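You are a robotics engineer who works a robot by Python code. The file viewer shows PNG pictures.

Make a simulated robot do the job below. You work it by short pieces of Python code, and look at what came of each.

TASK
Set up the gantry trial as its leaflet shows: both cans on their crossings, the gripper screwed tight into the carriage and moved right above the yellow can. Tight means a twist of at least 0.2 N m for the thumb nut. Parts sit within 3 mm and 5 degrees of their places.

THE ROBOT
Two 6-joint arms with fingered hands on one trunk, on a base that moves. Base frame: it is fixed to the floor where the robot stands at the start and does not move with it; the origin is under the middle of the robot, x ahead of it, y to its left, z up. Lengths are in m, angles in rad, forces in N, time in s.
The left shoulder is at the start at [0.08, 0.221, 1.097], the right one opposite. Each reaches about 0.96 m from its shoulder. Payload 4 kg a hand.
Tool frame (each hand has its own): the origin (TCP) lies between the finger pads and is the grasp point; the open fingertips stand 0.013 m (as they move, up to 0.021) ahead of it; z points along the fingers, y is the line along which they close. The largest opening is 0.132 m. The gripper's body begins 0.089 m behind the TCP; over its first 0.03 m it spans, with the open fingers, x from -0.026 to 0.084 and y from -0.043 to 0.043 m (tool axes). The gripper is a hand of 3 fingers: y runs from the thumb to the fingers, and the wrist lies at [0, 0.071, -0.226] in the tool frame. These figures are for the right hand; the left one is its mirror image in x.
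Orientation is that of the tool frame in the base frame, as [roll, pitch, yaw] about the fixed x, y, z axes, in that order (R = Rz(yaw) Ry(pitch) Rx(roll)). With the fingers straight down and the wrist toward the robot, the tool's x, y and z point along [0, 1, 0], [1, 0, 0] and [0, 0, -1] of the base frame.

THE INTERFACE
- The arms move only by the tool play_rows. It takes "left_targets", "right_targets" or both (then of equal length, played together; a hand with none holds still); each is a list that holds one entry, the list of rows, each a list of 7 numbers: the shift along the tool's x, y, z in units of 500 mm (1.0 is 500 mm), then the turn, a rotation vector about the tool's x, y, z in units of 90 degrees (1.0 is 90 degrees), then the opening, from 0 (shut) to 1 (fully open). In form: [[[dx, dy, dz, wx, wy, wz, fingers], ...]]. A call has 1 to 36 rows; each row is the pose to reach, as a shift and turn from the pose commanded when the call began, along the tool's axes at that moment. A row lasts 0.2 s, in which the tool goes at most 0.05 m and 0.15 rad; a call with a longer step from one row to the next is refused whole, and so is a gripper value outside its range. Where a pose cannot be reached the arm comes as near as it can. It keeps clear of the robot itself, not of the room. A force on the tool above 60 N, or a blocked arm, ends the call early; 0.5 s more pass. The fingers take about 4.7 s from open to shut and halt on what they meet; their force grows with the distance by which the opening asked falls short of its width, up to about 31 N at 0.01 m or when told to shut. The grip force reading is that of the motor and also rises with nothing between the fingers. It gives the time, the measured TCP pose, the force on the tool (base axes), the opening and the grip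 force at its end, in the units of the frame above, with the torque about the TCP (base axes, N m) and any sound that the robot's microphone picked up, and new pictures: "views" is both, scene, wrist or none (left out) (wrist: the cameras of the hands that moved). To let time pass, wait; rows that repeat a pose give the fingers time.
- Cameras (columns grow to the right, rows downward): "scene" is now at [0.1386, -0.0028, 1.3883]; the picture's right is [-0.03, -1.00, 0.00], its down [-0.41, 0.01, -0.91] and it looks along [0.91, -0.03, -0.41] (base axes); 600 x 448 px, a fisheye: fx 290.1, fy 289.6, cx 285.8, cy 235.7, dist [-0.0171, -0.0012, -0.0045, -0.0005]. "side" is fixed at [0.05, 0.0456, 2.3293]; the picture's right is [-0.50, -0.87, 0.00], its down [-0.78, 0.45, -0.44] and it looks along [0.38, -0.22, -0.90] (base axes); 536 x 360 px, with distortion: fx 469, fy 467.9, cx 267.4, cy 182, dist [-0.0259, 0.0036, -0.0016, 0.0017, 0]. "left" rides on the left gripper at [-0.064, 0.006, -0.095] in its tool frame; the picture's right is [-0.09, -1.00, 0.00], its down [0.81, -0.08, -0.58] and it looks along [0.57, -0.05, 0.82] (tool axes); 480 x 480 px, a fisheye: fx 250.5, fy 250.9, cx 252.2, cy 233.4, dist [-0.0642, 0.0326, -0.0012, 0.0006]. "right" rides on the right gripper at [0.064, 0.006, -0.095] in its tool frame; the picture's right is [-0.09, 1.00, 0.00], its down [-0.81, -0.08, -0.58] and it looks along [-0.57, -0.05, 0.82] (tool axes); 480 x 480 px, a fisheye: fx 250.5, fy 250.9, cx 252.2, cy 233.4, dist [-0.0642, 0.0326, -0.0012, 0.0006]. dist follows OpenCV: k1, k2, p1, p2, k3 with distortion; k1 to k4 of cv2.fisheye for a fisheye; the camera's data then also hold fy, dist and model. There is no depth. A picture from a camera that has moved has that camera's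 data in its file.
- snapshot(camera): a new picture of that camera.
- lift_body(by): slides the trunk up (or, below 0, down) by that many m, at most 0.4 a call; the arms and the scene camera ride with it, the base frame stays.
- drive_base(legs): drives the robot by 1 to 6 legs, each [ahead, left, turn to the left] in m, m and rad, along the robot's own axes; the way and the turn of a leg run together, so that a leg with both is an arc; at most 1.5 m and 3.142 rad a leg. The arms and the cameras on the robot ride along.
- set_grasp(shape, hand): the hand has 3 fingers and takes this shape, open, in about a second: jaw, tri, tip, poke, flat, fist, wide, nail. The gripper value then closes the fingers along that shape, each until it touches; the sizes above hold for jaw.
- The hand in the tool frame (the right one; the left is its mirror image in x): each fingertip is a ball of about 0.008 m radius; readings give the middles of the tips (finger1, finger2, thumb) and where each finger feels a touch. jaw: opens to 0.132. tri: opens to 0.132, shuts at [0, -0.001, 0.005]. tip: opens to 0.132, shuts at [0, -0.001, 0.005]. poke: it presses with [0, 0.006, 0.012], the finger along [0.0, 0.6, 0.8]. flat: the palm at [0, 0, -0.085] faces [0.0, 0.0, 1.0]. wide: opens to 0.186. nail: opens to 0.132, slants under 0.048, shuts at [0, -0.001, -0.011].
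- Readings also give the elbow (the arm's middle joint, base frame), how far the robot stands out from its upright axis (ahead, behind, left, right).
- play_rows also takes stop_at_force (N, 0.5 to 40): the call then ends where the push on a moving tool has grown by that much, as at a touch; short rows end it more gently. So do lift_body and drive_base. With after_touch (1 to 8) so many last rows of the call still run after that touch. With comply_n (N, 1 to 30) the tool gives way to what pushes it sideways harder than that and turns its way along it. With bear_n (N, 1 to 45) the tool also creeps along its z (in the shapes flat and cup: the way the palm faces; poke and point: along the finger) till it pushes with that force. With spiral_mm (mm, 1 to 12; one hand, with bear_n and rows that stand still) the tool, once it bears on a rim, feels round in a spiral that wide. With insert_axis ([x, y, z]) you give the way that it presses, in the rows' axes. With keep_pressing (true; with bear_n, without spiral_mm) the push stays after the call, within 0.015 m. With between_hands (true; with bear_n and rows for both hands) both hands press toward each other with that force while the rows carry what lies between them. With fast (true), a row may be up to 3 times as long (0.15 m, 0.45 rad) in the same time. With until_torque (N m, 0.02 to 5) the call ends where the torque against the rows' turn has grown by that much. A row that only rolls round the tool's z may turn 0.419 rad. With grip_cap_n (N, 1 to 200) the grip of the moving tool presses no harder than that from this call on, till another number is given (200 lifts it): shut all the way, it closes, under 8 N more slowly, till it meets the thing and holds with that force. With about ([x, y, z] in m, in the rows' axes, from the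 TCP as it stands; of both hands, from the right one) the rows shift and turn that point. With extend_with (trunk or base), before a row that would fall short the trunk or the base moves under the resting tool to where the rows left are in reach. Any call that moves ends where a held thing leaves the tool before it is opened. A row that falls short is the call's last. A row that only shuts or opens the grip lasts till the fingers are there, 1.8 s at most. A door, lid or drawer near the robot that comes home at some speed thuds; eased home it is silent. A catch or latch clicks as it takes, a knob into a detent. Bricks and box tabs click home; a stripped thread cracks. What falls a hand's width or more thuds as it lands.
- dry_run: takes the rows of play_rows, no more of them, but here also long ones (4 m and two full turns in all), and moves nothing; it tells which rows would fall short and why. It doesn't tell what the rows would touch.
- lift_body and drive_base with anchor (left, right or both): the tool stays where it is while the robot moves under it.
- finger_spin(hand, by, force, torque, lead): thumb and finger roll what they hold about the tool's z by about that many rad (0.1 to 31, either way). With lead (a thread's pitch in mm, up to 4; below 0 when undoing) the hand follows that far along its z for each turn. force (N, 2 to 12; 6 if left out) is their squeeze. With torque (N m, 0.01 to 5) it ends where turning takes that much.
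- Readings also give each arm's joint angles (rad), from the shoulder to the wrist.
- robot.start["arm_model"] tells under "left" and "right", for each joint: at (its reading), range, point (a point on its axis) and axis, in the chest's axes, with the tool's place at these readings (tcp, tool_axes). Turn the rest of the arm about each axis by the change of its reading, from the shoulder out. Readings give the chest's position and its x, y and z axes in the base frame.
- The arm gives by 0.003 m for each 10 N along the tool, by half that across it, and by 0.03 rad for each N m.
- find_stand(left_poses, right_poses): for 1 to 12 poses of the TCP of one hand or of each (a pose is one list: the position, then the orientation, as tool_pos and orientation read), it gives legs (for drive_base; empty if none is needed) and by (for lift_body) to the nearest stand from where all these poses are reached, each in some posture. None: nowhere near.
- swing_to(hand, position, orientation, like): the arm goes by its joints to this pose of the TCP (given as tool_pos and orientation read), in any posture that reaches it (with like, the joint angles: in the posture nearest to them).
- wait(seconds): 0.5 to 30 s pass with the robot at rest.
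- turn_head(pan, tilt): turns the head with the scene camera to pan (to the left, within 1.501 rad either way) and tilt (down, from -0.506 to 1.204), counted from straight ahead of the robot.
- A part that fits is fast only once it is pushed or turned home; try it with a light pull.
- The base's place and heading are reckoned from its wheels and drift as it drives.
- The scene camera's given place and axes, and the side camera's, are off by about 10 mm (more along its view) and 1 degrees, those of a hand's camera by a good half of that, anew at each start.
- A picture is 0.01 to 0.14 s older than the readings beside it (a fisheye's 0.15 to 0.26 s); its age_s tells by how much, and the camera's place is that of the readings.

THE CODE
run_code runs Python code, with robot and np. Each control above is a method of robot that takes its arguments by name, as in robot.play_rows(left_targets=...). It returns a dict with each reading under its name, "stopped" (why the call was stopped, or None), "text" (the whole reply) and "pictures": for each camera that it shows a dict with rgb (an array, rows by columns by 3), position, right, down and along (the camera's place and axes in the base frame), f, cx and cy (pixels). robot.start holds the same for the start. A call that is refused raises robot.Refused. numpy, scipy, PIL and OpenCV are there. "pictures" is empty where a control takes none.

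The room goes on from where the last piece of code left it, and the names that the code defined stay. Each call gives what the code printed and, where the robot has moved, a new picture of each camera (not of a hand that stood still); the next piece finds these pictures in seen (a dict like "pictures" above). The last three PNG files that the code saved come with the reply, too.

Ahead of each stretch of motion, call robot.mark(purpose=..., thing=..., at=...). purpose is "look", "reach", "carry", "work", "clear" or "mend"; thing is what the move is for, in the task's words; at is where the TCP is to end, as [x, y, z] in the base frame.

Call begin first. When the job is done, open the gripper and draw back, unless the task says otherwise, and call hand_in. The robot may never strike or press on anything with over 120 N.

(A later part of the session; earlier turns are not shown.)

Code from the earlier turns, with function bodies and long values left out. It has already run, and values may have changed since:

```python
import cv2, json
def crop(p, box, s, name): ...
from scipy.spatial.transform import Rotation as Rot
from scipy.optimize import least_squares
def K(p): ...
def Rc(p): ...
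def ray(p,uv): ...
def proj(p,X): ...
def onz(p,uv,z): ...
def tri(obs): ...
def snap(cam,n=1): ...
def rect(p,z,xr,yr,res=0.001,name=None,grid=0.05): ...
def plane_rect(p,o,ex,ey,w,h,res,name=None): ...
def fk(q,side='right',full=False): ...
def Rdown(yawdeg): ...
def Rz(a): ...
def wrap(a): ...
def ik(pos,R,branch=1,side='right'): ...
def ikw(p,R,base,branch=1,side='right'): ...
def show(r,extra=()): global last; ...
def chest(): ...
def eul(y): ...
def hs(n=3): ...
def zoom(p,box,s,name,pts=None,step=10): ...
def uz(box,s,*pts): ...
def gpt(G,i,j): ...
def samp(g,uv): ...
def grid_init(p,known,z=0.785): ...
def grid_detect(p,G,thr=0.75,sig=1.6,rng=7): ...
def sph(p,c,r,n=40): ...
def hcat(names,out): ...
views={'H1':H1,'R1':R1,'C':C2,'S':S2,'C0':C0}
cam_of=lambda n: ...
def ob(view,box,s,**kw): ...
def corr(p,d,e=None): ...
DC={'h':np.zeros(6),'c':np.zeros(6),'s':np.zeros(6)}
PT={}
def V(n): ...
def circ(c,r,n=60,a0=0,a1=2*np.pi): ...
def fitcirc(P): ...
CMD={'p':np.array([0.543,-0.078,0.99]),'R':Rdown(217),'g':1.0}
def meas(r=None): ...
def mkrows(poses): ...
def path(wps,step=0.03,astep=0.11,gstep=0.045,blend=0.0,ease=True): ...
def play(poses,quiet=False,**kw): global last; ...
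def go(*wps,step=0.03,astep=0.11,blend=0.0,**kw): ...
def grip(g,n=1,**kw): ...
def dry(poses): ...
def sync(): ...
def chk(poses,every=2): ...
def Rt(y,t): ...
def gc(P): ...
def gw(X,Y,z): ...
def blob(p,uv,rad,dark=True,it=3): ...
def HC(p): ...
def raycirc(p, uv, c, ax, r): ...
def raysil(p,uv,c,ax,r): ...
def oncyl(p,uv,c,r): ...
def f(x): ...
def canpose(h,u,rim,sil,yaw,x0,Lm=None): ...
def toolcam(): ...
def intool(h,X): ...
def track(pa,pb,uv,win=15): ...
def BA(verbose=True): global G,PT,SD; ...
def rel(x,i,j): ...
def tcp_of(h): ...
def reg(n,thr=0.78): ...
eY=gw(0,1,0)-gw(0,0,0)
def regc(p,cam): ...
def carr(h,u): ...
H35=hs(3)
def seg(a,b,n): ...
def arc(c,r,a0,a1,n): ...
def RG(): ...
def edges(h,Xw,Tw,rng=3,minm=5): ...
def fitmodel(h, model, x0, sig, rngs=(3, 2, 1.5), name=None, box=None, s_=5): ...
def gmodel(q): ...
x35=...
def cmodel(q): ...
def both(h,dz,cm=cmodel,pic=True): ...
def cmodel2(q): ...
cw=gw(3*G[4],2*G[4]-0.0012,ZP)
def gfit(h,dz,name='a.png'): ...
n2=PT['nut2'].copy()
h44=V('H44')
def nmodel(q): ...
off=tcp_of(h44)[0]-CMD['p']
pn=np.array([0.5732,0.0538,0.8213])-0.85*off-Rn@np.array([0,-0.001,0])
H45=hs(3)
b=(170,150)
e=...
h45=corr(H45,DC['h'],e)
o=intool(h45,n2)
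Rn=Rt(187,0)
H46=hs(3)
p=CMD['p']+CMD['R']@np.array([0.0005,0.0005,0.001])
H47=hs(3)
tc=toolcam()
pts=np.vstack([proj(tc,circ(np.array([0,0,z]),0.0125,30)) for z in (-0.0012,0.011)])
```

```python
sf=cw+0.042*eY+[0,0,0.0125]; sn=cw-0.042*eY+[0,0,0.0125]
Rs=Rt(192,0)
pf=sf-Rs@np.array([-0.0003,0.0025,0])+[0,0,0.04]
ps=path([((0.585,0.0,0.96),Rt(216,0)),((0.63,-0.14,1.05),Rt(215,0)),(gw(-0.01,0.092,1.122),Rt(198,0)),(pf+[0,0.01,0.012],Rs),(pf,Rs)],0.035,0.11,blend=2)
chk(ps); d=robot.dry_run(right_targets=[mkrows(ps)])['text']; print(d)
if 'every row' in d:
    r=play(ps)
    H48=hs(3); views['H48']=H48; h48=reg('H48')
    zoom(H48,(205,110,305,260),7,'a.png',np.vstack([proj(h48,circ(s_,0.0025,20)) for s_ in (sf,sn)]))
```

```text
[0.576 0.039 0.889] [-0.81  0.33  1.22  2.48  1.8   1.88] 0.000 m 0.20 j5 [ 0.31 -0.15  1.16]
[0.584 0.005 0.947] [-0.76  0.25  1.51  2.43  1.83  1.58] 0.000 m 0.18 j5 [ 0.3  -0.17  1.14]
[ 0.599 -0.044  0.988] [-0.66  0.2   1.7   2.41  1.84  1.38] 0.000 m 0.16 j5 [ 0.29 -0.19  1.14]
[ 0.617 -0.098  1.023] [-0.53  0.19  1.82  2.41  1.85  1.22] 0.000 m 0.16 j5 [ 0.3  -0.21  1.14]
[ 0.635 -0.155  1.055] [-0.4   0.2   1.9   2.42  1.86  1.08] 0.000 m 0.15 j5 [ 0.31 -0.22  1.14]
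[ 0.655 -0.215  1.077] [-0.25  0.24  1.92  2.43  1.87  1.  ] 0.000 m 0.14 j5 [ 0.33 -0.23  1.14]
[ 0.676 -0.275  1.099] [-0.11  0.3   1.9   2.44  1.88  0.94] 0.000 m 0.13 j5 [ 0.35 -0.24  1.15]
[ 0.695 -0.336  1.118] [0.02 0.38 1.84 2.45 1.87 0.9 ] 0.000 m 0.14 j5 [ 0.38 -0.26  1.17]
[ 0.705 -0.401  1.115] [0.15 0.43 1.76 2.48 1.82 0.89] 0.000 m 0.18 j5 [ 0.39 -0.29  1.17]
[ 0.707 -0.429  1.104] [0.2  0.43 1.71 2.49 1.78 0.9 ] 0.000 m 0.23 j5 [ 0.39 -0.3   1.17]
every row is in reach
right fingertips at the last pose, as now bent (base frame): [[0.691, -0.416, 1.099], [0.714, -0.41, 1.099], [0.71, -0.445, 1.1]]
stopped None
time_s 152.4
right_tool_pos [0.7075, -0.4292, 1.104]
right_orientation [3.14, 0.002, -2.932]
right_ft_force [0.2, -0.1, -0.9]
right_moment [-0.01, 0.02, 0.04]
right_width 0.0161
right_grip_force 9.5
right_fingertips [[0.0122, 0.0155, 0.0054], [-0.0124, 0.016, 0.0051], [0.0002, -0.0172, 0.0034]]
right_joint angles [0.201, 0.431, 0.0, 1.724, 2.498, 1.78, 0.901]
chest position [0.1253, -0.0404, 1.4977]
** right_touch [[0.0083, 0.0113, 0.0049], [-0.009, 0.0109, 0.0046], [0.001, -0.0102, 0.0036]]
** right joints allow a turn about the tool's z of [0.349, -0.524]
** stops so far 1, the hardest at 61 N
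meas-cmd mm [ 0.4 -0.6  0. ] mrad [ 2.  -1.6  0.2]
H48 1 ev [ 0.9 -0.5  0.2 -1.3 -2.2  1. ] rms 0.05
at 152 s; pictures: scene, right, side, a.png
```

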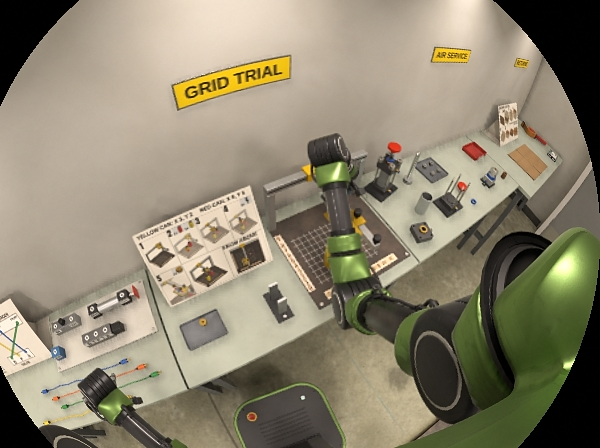

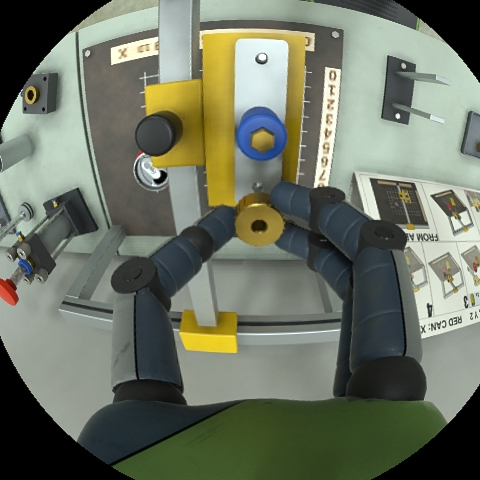

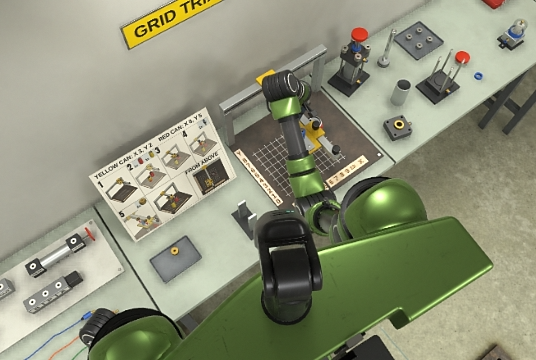

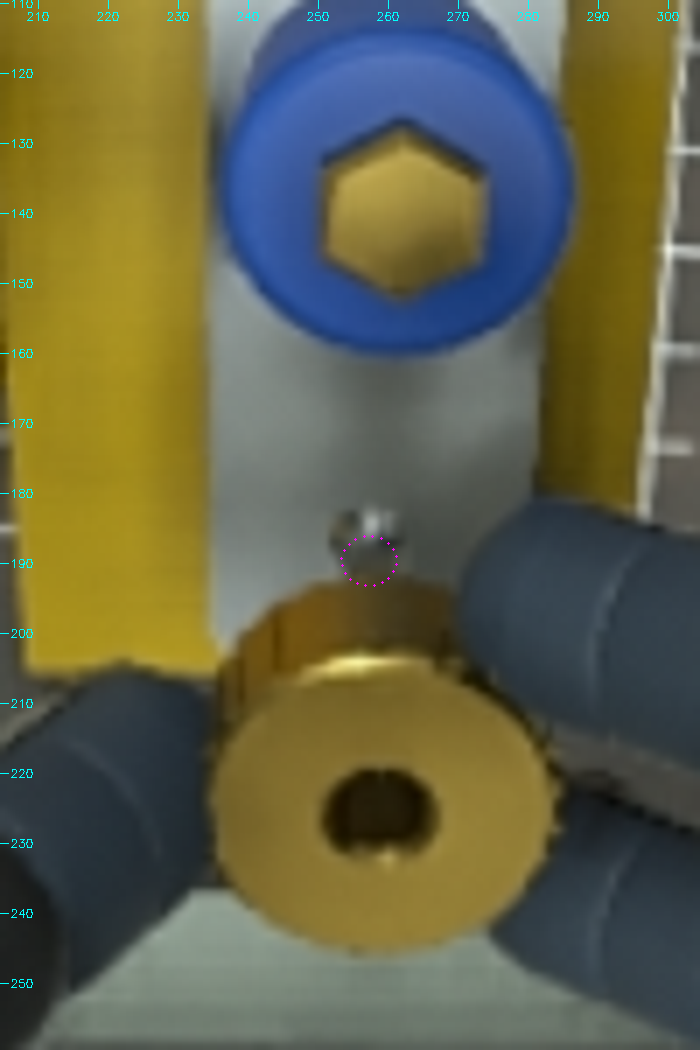

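```python
def nmodel(q):
    r,hh,rh=q
    return np.vstack([arc((0,0,0),r,-10,170,24),arc((0,0,0),rh,0,340,16),arc((0,0,-hh),r,250,330,8)])
e=least_squares(lambda e:np.r_[(proj(corr(H46,DC['h'],e),[PT['nut1'],PT['nut2']])-np.array(uz((170,150),6,(733,810),(517,445)))).ravel()/0.3,e/np.array([.0012]*3+[.003]*3)],np.zeros(6)).x
h46=corr(H46,DC['h'],e)
xn46=fitmodel(h46,nmodel,np.r_[n2,0,0,0,0.0125,0.0123,0.0038],[.002,.002,1e-5,1e-5,1e-5,1e-5,.002,.003,.001]); print(xn46,intool(h46,xn46[:3]))
def gmodel2(q):
    w,l,rh,rc,hy=q
    return np.vstack([seg((w,-0.048,0),(w,0.04,0),24),seg((-w,-0.048,0),(-w,0.035,0),24),seg((-0.009,-l,0),(0.009,-l,0),8),arc((0,-hy,0),rh,0,340,12),arc((0,0,0.0335),rc,-15,195,14)])
def nutfit(h,name='a.png'):
    pt,Rw=tcp_of(h)
    xn=fitmodel(h,nmodel,np.r_[pt+Rw@np.array([0,0.002,-0.0015]),0,0,0,xn46[6:]],[.002,.002,.001,.02,.02,1e-5,1e-5,1e-5,1e-5],name=name,box=(215,175,305,260),s_=8)
    print('nut',rel(xn[:3],3,2),'tilt',np.round(xn[3:5]*1000),'in tool',intool(h,xn[:3])); return xn
xn=nutfit(h48)
xg=fitmodel(h48,gmodel2,np.r_[cw+[0,0,0.0062],x35[3:]],[.003,.003,.002,.004,.004,.03]+[1e-5]*5,name='b.png',box=(205,30,315,205),s_=6); print('gripper',rel(xg[:3],3,2),np.round(xg[3:6]*1000))
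print('far hole',rel(xg[:3]+RG()@cv2.Rodrigues(xg[3:6])[0]@np.array([0,0.042,0]),3,2), 'stud top ray', rel(onz(h48,uz((205,110),7,(368,558)),xg[2]+0.0063)[0],3,2),'sf',rel(sf,3,2))
```

```text
n 48 rms 0.46 sd [0.1 0.1 0.  0.  0.  0.  0.1 0.5 0.1]
[ 0.5731  0.0539  0.8227  0.     -0.      0.      0.0122  0.0124  0.0035] [ 0.0014  0.0005 -0.0012]
n 45 rms 0.47 sd [ 0.3  0.1  0.4 14.3 16.7  0.   0.   0.   0. ]
nut [ -0.1  39.3 298.5] tilt [ 28. -18.] in tool [ 0.0015  0.0022 -0.0032]
n 78 rms 0.29 sd [0.1 0.  0.4 5.3 2.4 1.5 0.  0.  0.  0.  0. ]
gripper [ -0.5  -0.4 249.6] [ 7. -2. -9.]
far hole [ -0.1  41.6 249.9] stud top ray [  0.1  40.1 255.9] sf [ -0.   40.8 255.1]
at 152 s; pictures: a.png, b.png
```

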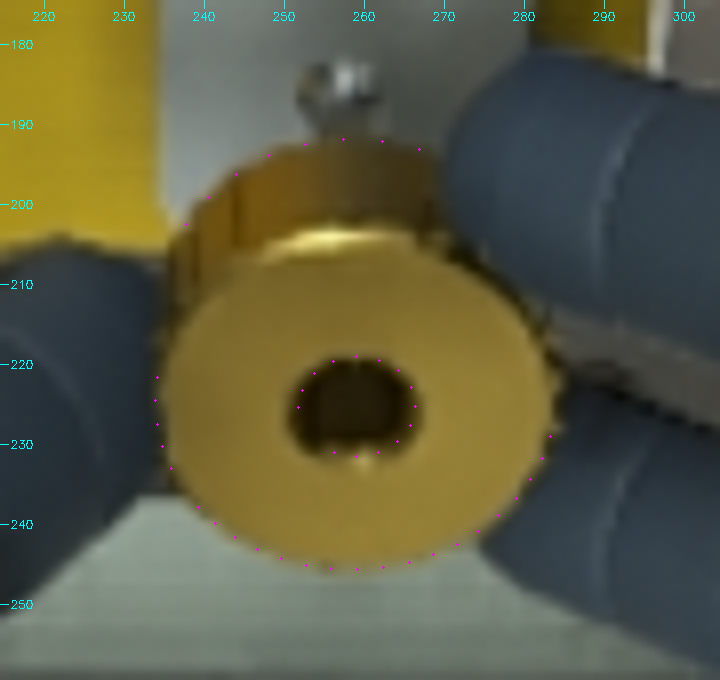

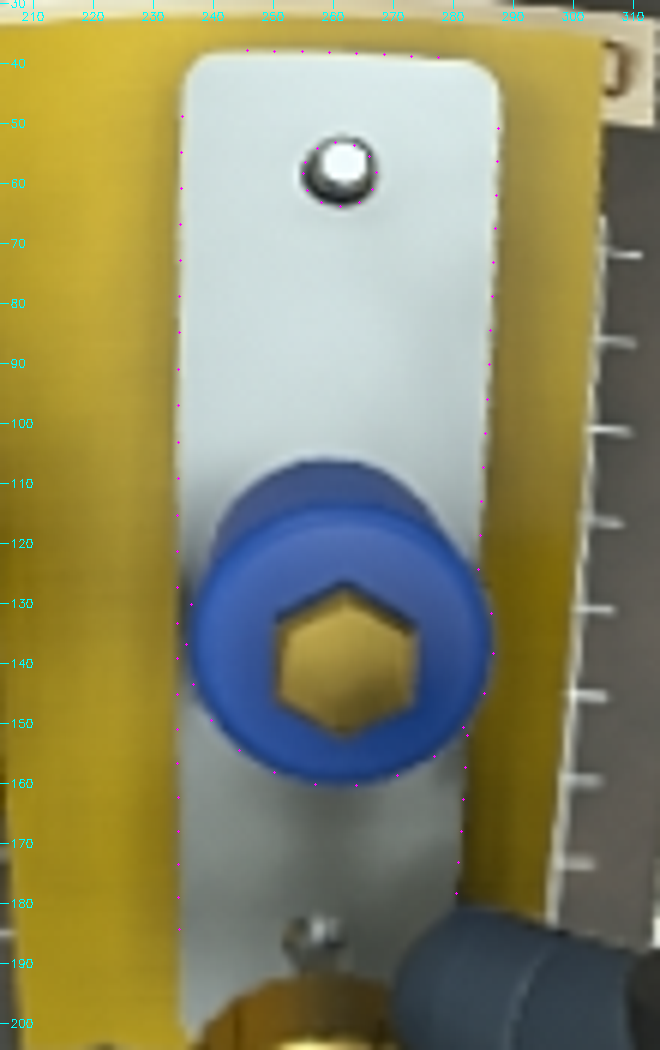

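```python
p=CMD['p']+0.0015*eY; pf=p.copy()
r=go((p+[0,0,-0.006],None),(p+[0,0,-0.018],None),step=0.005,stop_at_force=3,quiet=True); print(r['stopped'])
if not r['stopped']: r=go((p+[0,0,-0.036],None),step=0.0015,stop_at_force=3)
H49=hs(3); h49=HC(H49)
xn=nutfit(h49)
xg=fitmodel(h49,gmodel2,np.r_[cw+[0,0,0.0062],x35[3:]],[.003,.003,.002,.004,.004,.03]+[1e-5]*5,name='b.png',box=(205,20,315,255),s_=4.5); print('gripper',rel(xg[:3],3,2),np.round(xg[3:6]*1000))
print('far hole',rel(xg[:3]+RG()@cv2.Rodrigues(xg[3:6])[0]@np.array([0,0.042,0]),3,2))
```

```text
None
stopped stopped in row 11 (right hand): the force on the tool changed by as much as was asked; the commanded pose now lies on the row's line, as far along as the tool got
time_s 157.5
right_tool_pos [0.709, -0.4284, 1.0763]
right_orientation [3.14, 0.003, -2.937]
right_ft_force [-0.6, 0.4, 0.8]
right_moment [0.02, -0.01, 0.02]
right_width 0.0164
right_grip_force 8.9
right_fingertips [[0.0122, 0.0155, 0.0054], [-0.0124, 0.016, 0.0051], [0.0002, -0.0172, 0.0034]]
right_joint angles [0.199, 0.403, 0.0, 1.682, 2.503, 1.728, 0.948]
chest position [0.1251, -0.0404, 1.4976]
** right_touch [[0.0079, 0.011, 0.0056], [-0.0083, 0.0111, 0.0052], [-0.0005, -0.0095, 0.0043]]
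** right joints allow a turn about the tool's z of [0.524, -0.524]
** stops so far 1, the hardest at 61 N
** stopped in row 11 (right hand) the force on the tool changed by as much as was asked; the commanded pose now lies on the row's line, as far along as the tool got
meas-cmd mm [0. 0. 0.] mrad [ 2.2 -2.6 -4.8]
n 46 rms 0.56 sd [ 0.3  0.1  0.4 13.8 16.7  0.   0.   0.   0. ]
nut [ -0.3  39.3 271.4] tilt [ 14. -20.] in tool [ 0.0016  0.0022 -0.0038]
n 73 rms 0.28 sd [0.1 0.  0.3 4.5 2.2 1.4 0.  0.  0.  0.  0. ]
gripper [ -0.1  -1.4 249.5] [ 4. -2. -3.]
far hole [  0.1  40.6 249.7]
at 157 s; pictures: scene, right, side, a.png, b.png
```

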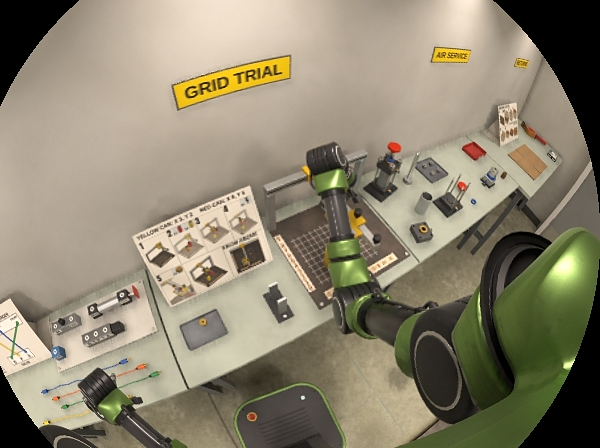

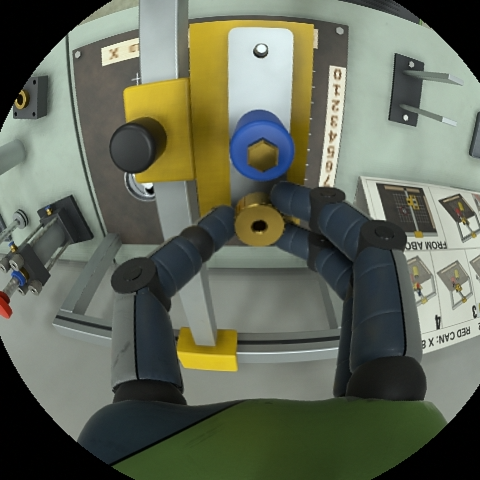

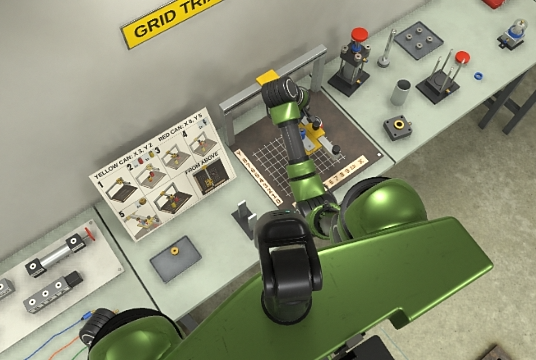

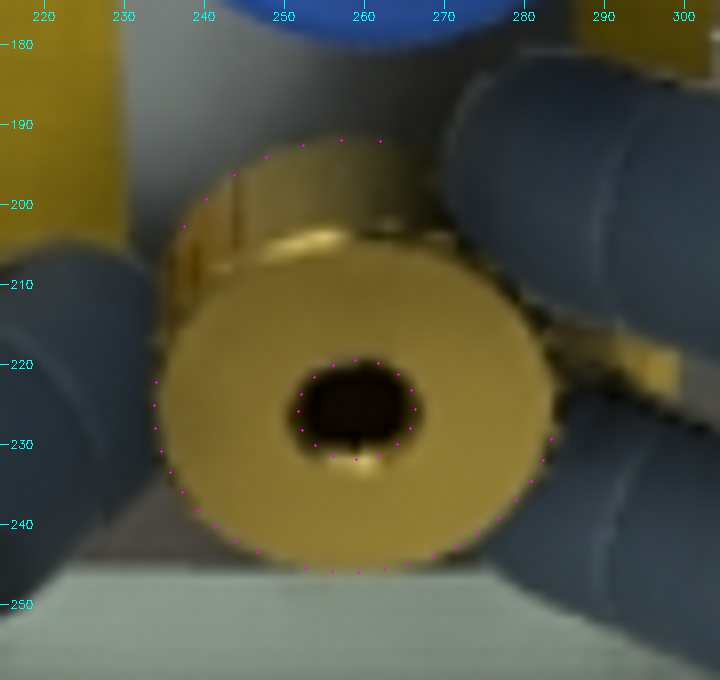

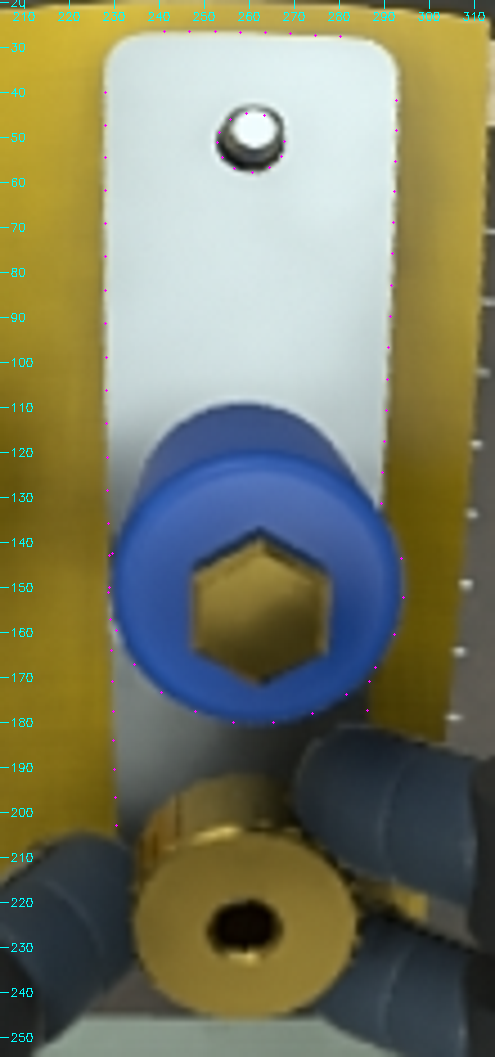

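```python
robot.mark(purpose='work',thing='thumb nut',at=[float(v) for v in np.r_[pf[:2],1.071]])
CMD['p']=np.r_[pf[:2],1.0763]
def turnposes(a,n,axo=(0.0007,0.0022,0),g=0.0,dz=0):
    c=CMD['p']+CMD['R']@np.array(axo); out=[]
    for t in np.linspace(0,1,n+1)[1:]:
        R=CMD['R']@Rz(a*t); out.append((c-R@np.array(axo)+[0,0,dz*t],R,g))
    return out
ps=[(CMD['p'],CMD['R'],0.0)]*2+turnposes(0.45,6); pe=ps[-1][0]
r=play(ps+[ps[-1]]*2,bear_n=4,grip_cap_n=12)
H50=hs(3); h50=HC(H50); xn=nutfit(h50)
xg=fitmodel(h50,gmodel2,np.r_[cw+[0,0,0.0062],x35[3:]],[.003,.003,.002,.004,.004,.03]+[1e-5]*5); print('gripper',rel(xg[:3],3,2),np.round(xg[3:6]*1000))
print('far hole',rel(xg[:3]+RG()@cv2.Rodrigues(xg[3:6])[0]@np.array([0,0.042,0]),3,2))
```

```text
stopped None
time_s 159.7
right_tool_pos [0.7063, -0.4283, 1.0762]
right_orientation [3.14, 0.003, 2.901]
right_ft_force [0.1, -0.6, 2.7]
right_moment [-0.01, 0.02, 0.03]
right_width 0.0154
right_grip_force 12.1
right_fingertips [[0.0122, 0.0155, 0.0054], [-0.0124, 0.016, 0.0051], [0.0004, -0.0157, 0.0042]]
right_joint angles [0.188, 0.476, 0.0, 1.562, 2.379, 1.953, 1.297]
chest position [0.1249, -0.0392, 1.4971]
** left_mean force [-0.24, 0.17, -0.07]
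** right_mean force [-0.42, 1.16, 3.17]
** right_touch [[0.0081, 0.0115, 0.0051], [-0.0078, 0.011, 0.0047], [-0.0001, -0.0094, 0.0041]]
** right joints allow a turn about the tool's z of [0.0, -1.047]
** stops so far 1, the hardest at 61 N
meas-cmd mm [0. 0. 0.] mrad [ 0.8 -3.3 -0. ]
n 47 rms 0.49 sd [ 0.3  0.1  0.4 13.6 14.6  0.   0.   0.   0. ]
nut [  0.2  39.8 271.7] tilt [17.  0.] in tool [ 0.0018  0.002  -0.0041]
n 73 rms 0.33 sd [0.1 0.1 0.3 4.9 2.3 1.7 0.  0.  0.  0.  0. ]
gripper [ -0.3  -0.8 250.1] [ 10.   3. -13.]
far hole [  0.2  41.2 250.5]
at 160 s; pictures: scene, right, side, a.png
```

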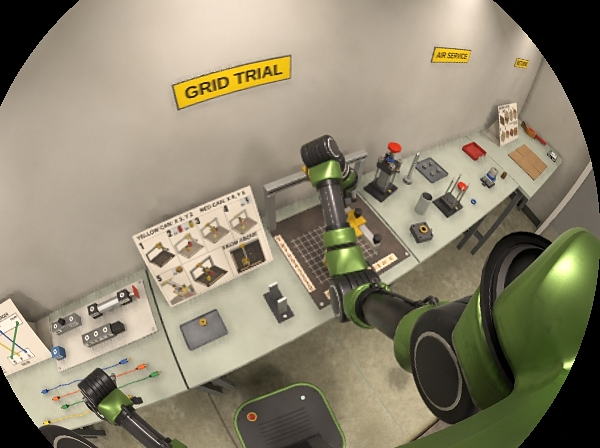

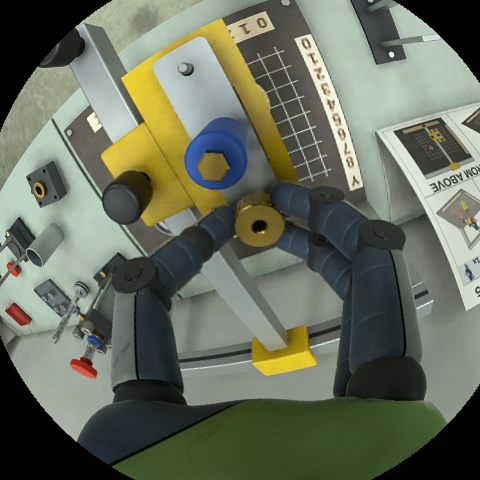

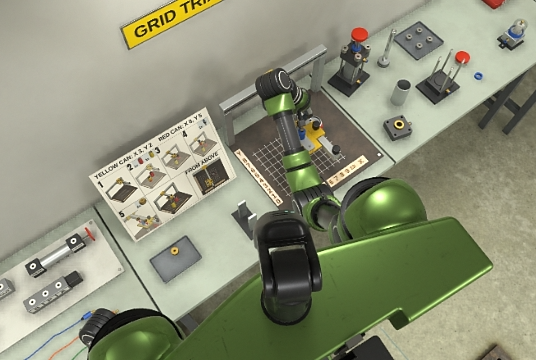

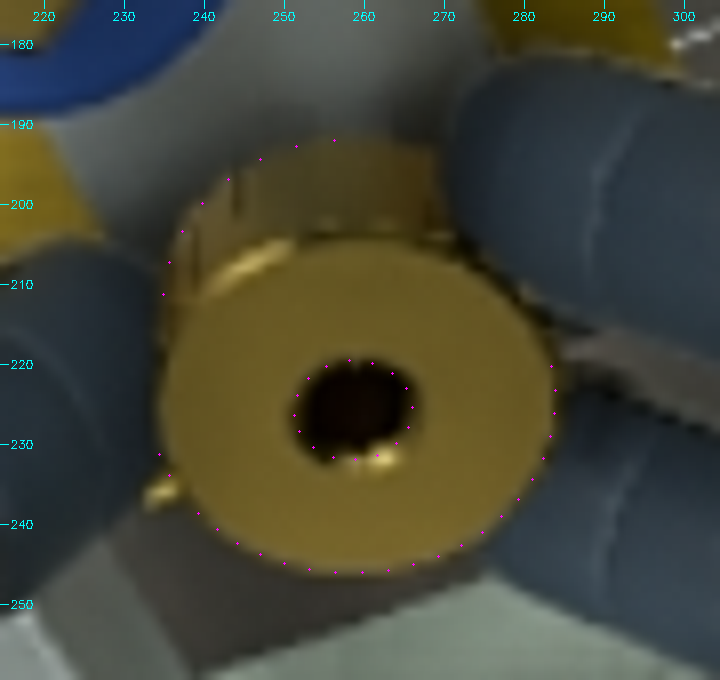

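```python
CMD['p']=np.r_[pe[:2],1.0755]
p=CMD['p'].copy()
r=play([(p+[0,0,0.001],CMD['R'],0),(p+[0,0,0.002],CMD['R'],0)]+[(p+[0,0,0.003],CMD['R'],0)]*3)
H51=hs(3); h51=HC(H51); xn=nutfit(h51,None)
xg=fitmodel(h51,gmodel2,np.r_[cw+[0,0,0.0062],x35[3:]],[.003,.003,.002,.004,.004,.03]+[1e-5]*5); print('gripper',rel(xg[:3],3,2),np.round(xg[3:6]*1000))
print('far hole',rel(xg[:3]+RG()@cv2.Rodrigues(xg[3:6])[0]@np.array([0,0.042,0]),3,2))
```

```text
stopped None
time_s 160.7
right_tool_pos [0.7064, -0.4281, 1.0767]
right_orientation [3.14, 0.002, 2.901]
right_ft_force [0.3, 1.2, -1.2]
right_moment [-0.01, 0.04, 0.06]
right_width 0.0153
right_grip_force 12.0
right_fingertips [[0.0122, 0.0155, 0.0054], [-0.0124, 0.016, 0.0051], [0.0004, -0.0157, 0.0042]]
right_joint angles [0.19, 0.478, 0.0, 1.564, 2.379, 1.957, 1.293]
chest position [0.1256, -0.0401, 1.4983]
** left_mean force [-0.28, -0.1, 0.2]
** right_mean force [0.28, 0.98, -1.7]
** right_touch [[0.0081, 0.0108, 0.005], [-0.0088, 0.0106, 0.0057], [-0.001, -0.0094, 0.004]]
** right joints allow a turn about the tool's z of [0.0, -1.047]
** stops so far 1, the hardest at 61 N
meas-cmd mm [-1.2  0.6 -1.8] mrad [ 1.1 -2.3 -0. ]
n 47 rms 0.48 sd [ 0.3  0.1  0.4 12.9 13.9  0.   0.   0.   0. ]
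nut [ -0.8  38.5 271.3] tilt [29.  1.] in tool [ 0.0019  0.002  -0.0035]
n 73 rms 0.30 sd [0.1 0.1 0.3 4.7 2.5 1.7 0.  0.  0.  0.  0. ]
gripper [ -0.8  -2.  249.5] [ 8.  7. -0.]
far hole [ -0.8  40.  249.8]
at 161 s; pictures: scene, side
```

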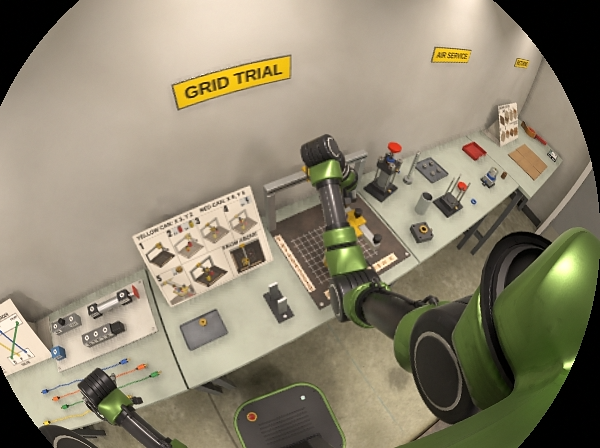

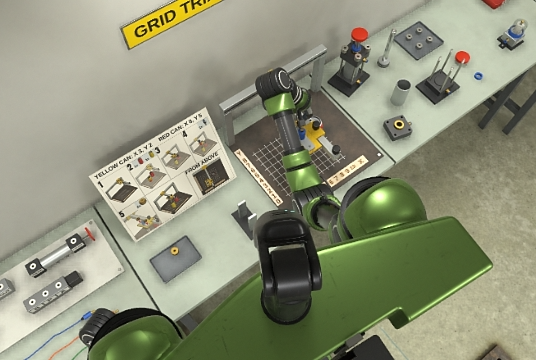

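```python
r=play([(p+[0,0.0004,0.0012],CMD['R'],0)],quiet=True); print(r['right_ft_force'])
r=robot.finger_spin(hand='right',by=8.0,force=6,torque=0.1,lead=1.0); show(r); print(r['text'][-700:])
H52=hs(3); h52=HC(H52); xn=nutfit(h52)
def farhole(h,sg=1,model=None):
    xg=fitmodel(h,model or gmodel2,np.r_[cw+[0,0,0.0062],x35[3:]],[.003,.003,.002,.004,.004,.03]+[1e-5]*5); print('gripper',rel(xg[:3],3,2),np.round(xg[3:6]*1000))
    X=xg[:3]+RG()@cv2.Rodrigues(xg[3:6])[0]@np.array([0,sg*0.042,0]); print('hole',rel(X,3,2),'in tool',intool(h,X)); return X
X=farhole(h52)
```

```text
[-0.9, -0.4, 2.5]
stopped the arm has no room for the strokes
time_s 162.9
right_tool_pos [0.7075, -0.4289, 1.0748]
right_orientation [3.14, 0.003, 2.901]
right_ft_force [-0.5, 0.1, 3.4]
right_moment [0.01, -0.04, 0.0]
right_width 0.0162
right_grip_force 6.0
right_fingertips [[0.0122, 0.0155, 0.0054], [-0.0124, 0.016, 0.0051], [0.0007, -0.0165, 0.0042]]
right_joint angles [0.188, 0.478, 0.0, 1.56, 2.379, 1.953, 1.299]
chest position [0.1249, -0.0397, 1.4976]
** left_mean force [-0.13, 0.22, 0.07]
** right_mean force [-0.93, -0.37, 2.69]
** right_touch [[0.0078, 0.0109, 0.005], [-0.008, 0.012, 0.0055], [0.0, -0.0101, 0.004]]
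** stops so far 1, the hardest at 61 N
** fingers rolled 0.0
** strokes 0
hape: tip
right_fingertips: [[0.0122, 0.0155, 0.0054], [-0.0124, 0.016, 0.0051], [0.0007, -0.0165, 0.0042]]
right_touch: [[0.0078, 0.0109, 0.005], [-0.008, 0.012, 0.0055], [0.0, -0.0101, 0.004]]
right_joint angles: [0.188, 0.478, 0.0, 1.56, 2.379, 1.953, 1.299]
right_elbow: [0.407, -0.2973, 1.1828]
trunk travel left (down, up): [-0.75, 0.09]
robot x, y, heading: [0.1224, -0.0397, 0.003]
stands out: [0.658, 0.29, 0.448, 0.45]
chest position: [0.1249, -0.0397, 1.4976]
chest axes: [[1.0, 0.0006, -0.0013], [-0.0006, 1.0, 0.0001], [0.0013, -0.0001, 1.0]]
head pan, tilt: [-0.398, 0.948]
stops so far: 1, the hardest at 61 N
fingers rolled: 0.0
strokes: 0
stopped: the arm has no room for the strokes
n 47 rms 0.49 sd [ 0.3  0.1  0.4 13.4 14.4  0.   0.   0.   0. ]
nut [  0.   39.1 272. ] tilt [27.  6.] in tool [ 0.002   0.0021 -0.0044]
n 73 rms 0.29 sd [0.1 0.1 0.3 4.9 2.4 1.7 0.  0.  0.  0.  0. ]
gripper [  0.1  -1.3 250. ] [11.  6.  1.]
hole [  0.1  40.7 250.5] in tool [0.0005 0.0026 0.0171]
at 163 s; pictures: scene, side, a.png
```

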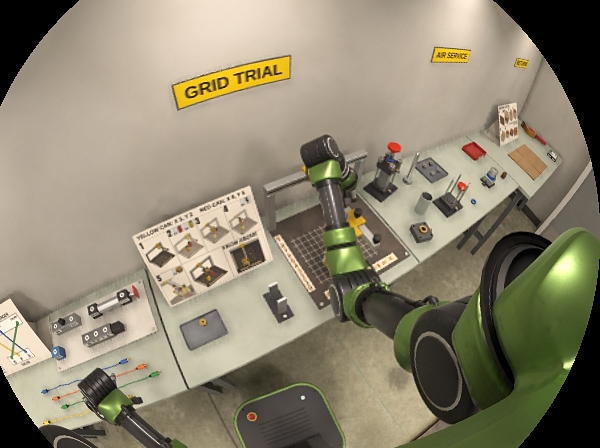

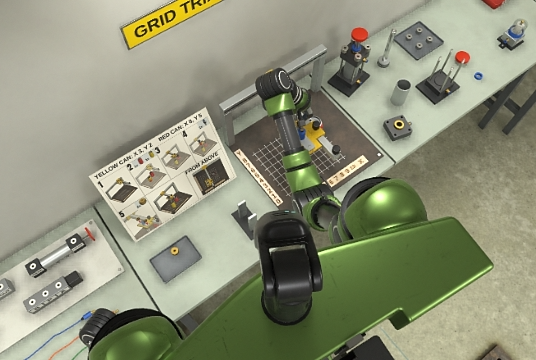

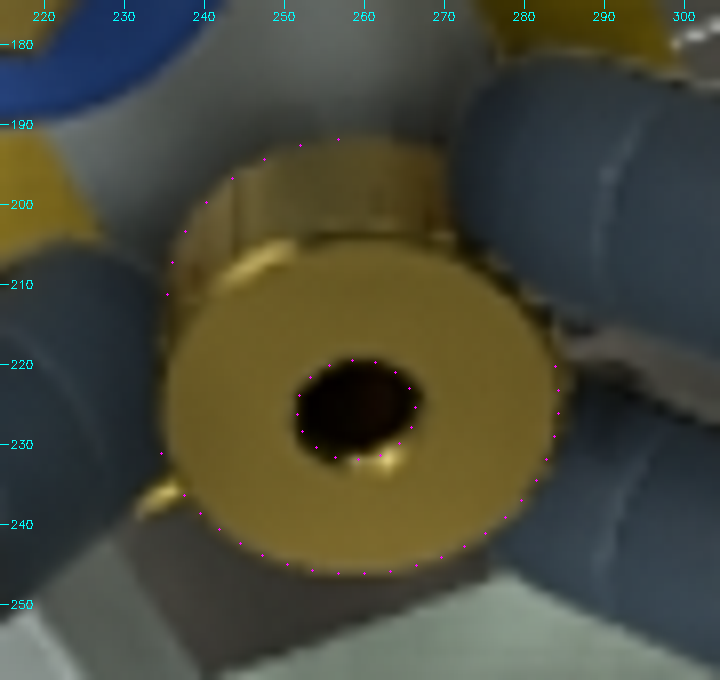

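```python
for ch in (1.4976,1.54,1.58):
    for nm,s_ in (('far',sf),('near',sn)):
        print(ch,nm,[(y,round(float(ikw(s_+[0,0,0.01],Rt(y,0),chest()[:2]+(ch,))[2].min()),2)) for y in (125,135,145,155,165,215,225,235)])
r=robot.finger_spin(hand='right',by=0.5,force=6,lead=1.0); show(r)
```

```text
1.4976 far [(125, -0.32), (135, -0.23), (145, -0.14), (155, -0.05), (165, 0.04), (215, 0.17), (225, 0.06), (235, -0.06)]
1.4976 near [(125, -0.38), (135, -0.29), (145, -0.19), (155, -0.1), (165, 0.0), (215, 0.13), (225, 0.01), (235, -0.11)]
1.54 far [(125, -0.23), (135, -0.15), (145, -0.06), (155, 0.03), (165, 0.12), (215, 0.17), (225, 0.06), (235, -0.06)]
1.54 near [(125, -0.3), (135, -0.21), (145, -0.11), (155, -0.02), (165, 0.08), (215, 0.13), (225, 0.01), (235, -0.11)]
1.58 far [(125, -0.15), (135, -0.07), (145, 0.02), (155, 0.11), (165, 0.2), (215, 0.18), (225, 0.07), (235, -0.05)]
1.58 near [(125, -0.22), (135, -0.13), (145, -0.04), (155, 0.06), (165, 0.16), (215, 0.14), (225, 0.02), (235, -0.11)]
stopped the arm has no room for the strokes
time_s 164.1
right_tool_pos [0.7075, -0.4288, 1.0748]
right_orientation [3.14, 0.003, 2.901]
right_ft_force [-1.8, 0.1, 4.0]
right_moment [-0.01, 0.0, 0.03]
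right_width 0.0162
right_grip_force 6.0
right_fingertips [[0.0122, 0.0155, 0.0054], [-0.0124, 0.016, 0.0051], [0.0007, -0.0165, 0.0042]]
right_joint angles [0.188, 0.478, 0.0, 1.56, 2.379, 1.953, 1.299]
chest position [0.1249, -0.0397, 1.4976]
** left_mean force [-0.05, 0.25, 0.05]
** right_mean force [-1.05, -0.56, 3.23]
** right_touch [[0.0085, 0.0114, 0.004], [-0.0079, 0.0104, 0.005], [0.0006, -0.0104, 0.0029]]
** stops so far 1, the hardest at 61 N
** fingers rolled 0.0
** strokes 0
at 164 s; pictures: scene, side
```

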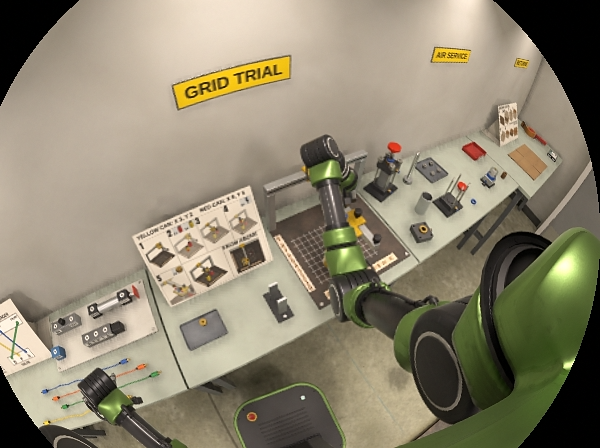

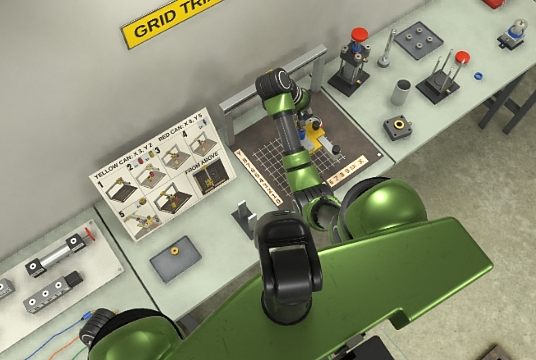

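```python
CMD['p'][2]=1.074
AXO=np.array([0.0003,0.0023,0]); AX=CMD['p']+CMD['R']@AXO+[-0.0003,0,0.001]; print('axis',AX,sf)
def yawnow(): return np.degrees(np.arctan2(CMD['R'][1,0],CMD['R'][0,0]))%360
def sweep(y0,y1,g,dz=0,rate=8.3):
    n=int(np.ceil(abs(y1-y0)/rate)); out=[]
    for t in np.linspace(0,1,n+1)[1:]:
        R=Rdown(y0+(y1-y0)*t); out.append((AX-R@AXO+[0,0,dz*t],R,g))
    return out
def brief(r,tag=''):
    print(tag,'t',r['time_s'],'z %.4f'%r['right_tool_pos'][2],'F',r['right_ft_force'],'Mz',r['right_moment'][2],'w',r['right_width'],'gf',r['right_grip_force'],'touchz',[None if t is None else t[2] for t in r.get('right_touch',[])],r['stopped'] or '',r.get('sound',''))
OPEN=0.2
def rewind(y1,cap=9):
    R=Rdown(yawnow())
    ps=[(CMD['p'],CMD['R'],OPEN)]+sweep(yawnow(),y1,OPEN); ps+=[(ps[-1][0],ps[-1][1],0.0)]
    return play(ps,quiet=True,grip_cap_n=cap)
def stroke(y1,lead=0.001,tq=0.12):
    global AX
    y0=yawnow(); dz=-lead*(y0-y1)/360
    r=play(sweep(y0,y1,0.0,dz),quiet=True,until_torque=tq)
    if not r['stopped']: AX=AX+[0,0,dz]
    return r
r=rewind(212); brief(r,'back')
H53=hs(2); zoom(H53,(190,110,340,280),5,'b.png')
if not r['stopped'] and r['right_width']>0.012:
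    r=stroke(166); brief(r,'fwd')
    H54=hs(2); h=HC(H54); xn=nutfit(h); X=farhole(h)
```

```text
axis [ 0.7076 -0.426   1.075 ] [ 0.7069 -0.4261  1.064 ]
back t 168.0 z 1.0755 F [1.0, -2.2, -0.8] Mz -0.01 w 0.0172 gf 8.6 touchz [0.0054, 0.0045, 0.0039]  
fwd t 169.8 z 1.0749 F [0.9, -0.9, 0.2] Mz 0.0 w 0.0168 gf 6.1 touchz [0.0046, 0.0046, 0.004]  
n 48 rms 0.37 sd [ 0.3  0.1  0.4 13.1 12.9  0.   0.   0.   0. ]
nut [ -1.4  39.5 272. ] tilt [23.  0.] in tool [ 0.0016  0.0019 -0.005 ]
n 73 rms 0.33 sd [0.1 0.1 0.3 4.7 2.5 1.6 0.  0.  0.  0.  0. ]
gripper [ -1.7  -0.9 250.1] [ 6.  7. -8.]
hole [ -1.3  41.1 250.4] in tool [0.0001 0.0024 0.0166]
at 170 s; pictures: scene, side, b.png, a.png
```

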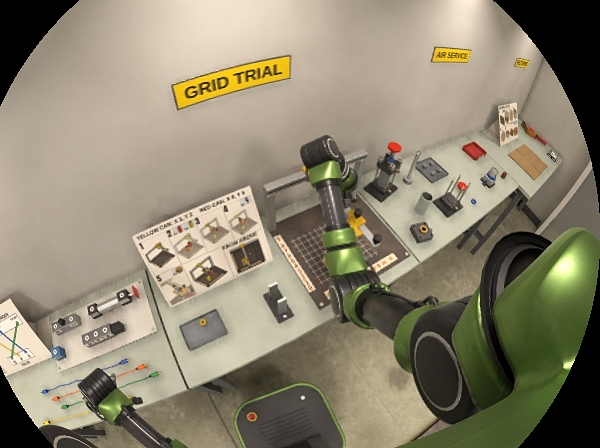

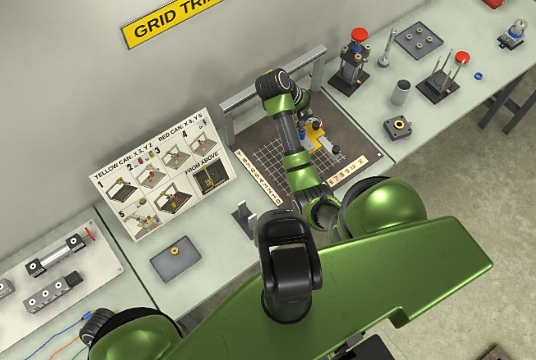

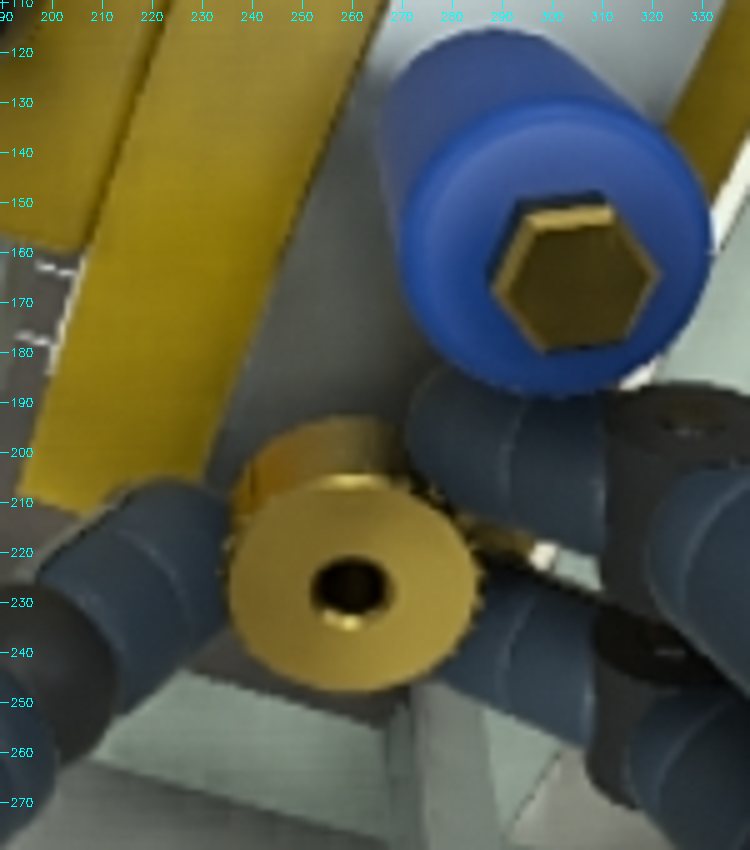

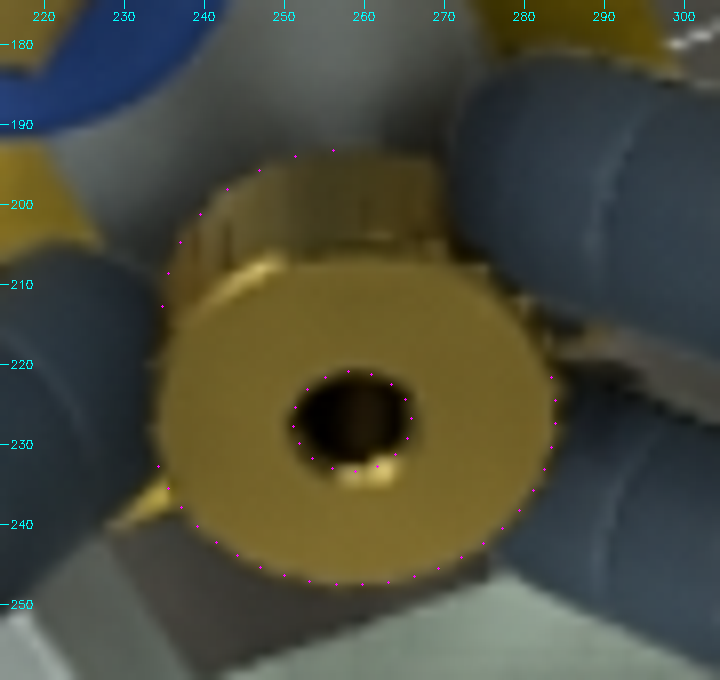

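```python
r=grip(0.25,quiet=True)
r=robot.lift_body(by=0.08,anchor='right'); show(r)
H55=hs(2); h=HC(H55); xn=nutfit(h); X=farhole(h); print(meas()[0]-CMD['p'],np.round(Rot.from_matrix(meas()[1]@CMD['R'].T).as_rotvec()*1000,1))
```

```text
stopped None
time_s 172.9
right_tool_pos [0.7069, -0.4265, 1.0751]
right_orientation [-3.142, 0.003, 2.893]
right_ft_force [-0.2, 0.6, 0.3]
right_moment [0.01, 0.03, 0.01]
right_width 0.0316
right_grip_force 0.0
right_fingertips [[0.0116, 0.024, 0.0047], [-0.0116, 0.0246, 0.007], [0.0, -0.0252, 0.0035]]
right_joint angles [0.185, 0.421, 0.0, 1.41, 2.421, 1.806, 1.45]
chest position [0.1245, -0.0411, 1.5776]
** stops so far 1, the hardest at 61 N
n 47 rms 0.44 sd [ 0.3  0.1  0.4 13.4 14.   0.   0.   0.   0. ]
nut [ -1.2  39.2 271.3] tilt [22.  4.] in tool [ 0.0012  0.001  -0.0039]
n 74 rms 0.23 sd [0.1 0.1 0.3 4.7 2.3 1.6 0.  0.  0.  0.  0. ]
gripper [ -1.2  -1.3 250.1] [15.  4.  2.]
hole [ -1.3  40.7 250.8] in tool [-0.      0.0016  0.0166]
[-0.0004  0.0018  0.0002] [-0.3 -3.  -4.2]
at 173 s; pictures: scene, right, left, side, a.png
```

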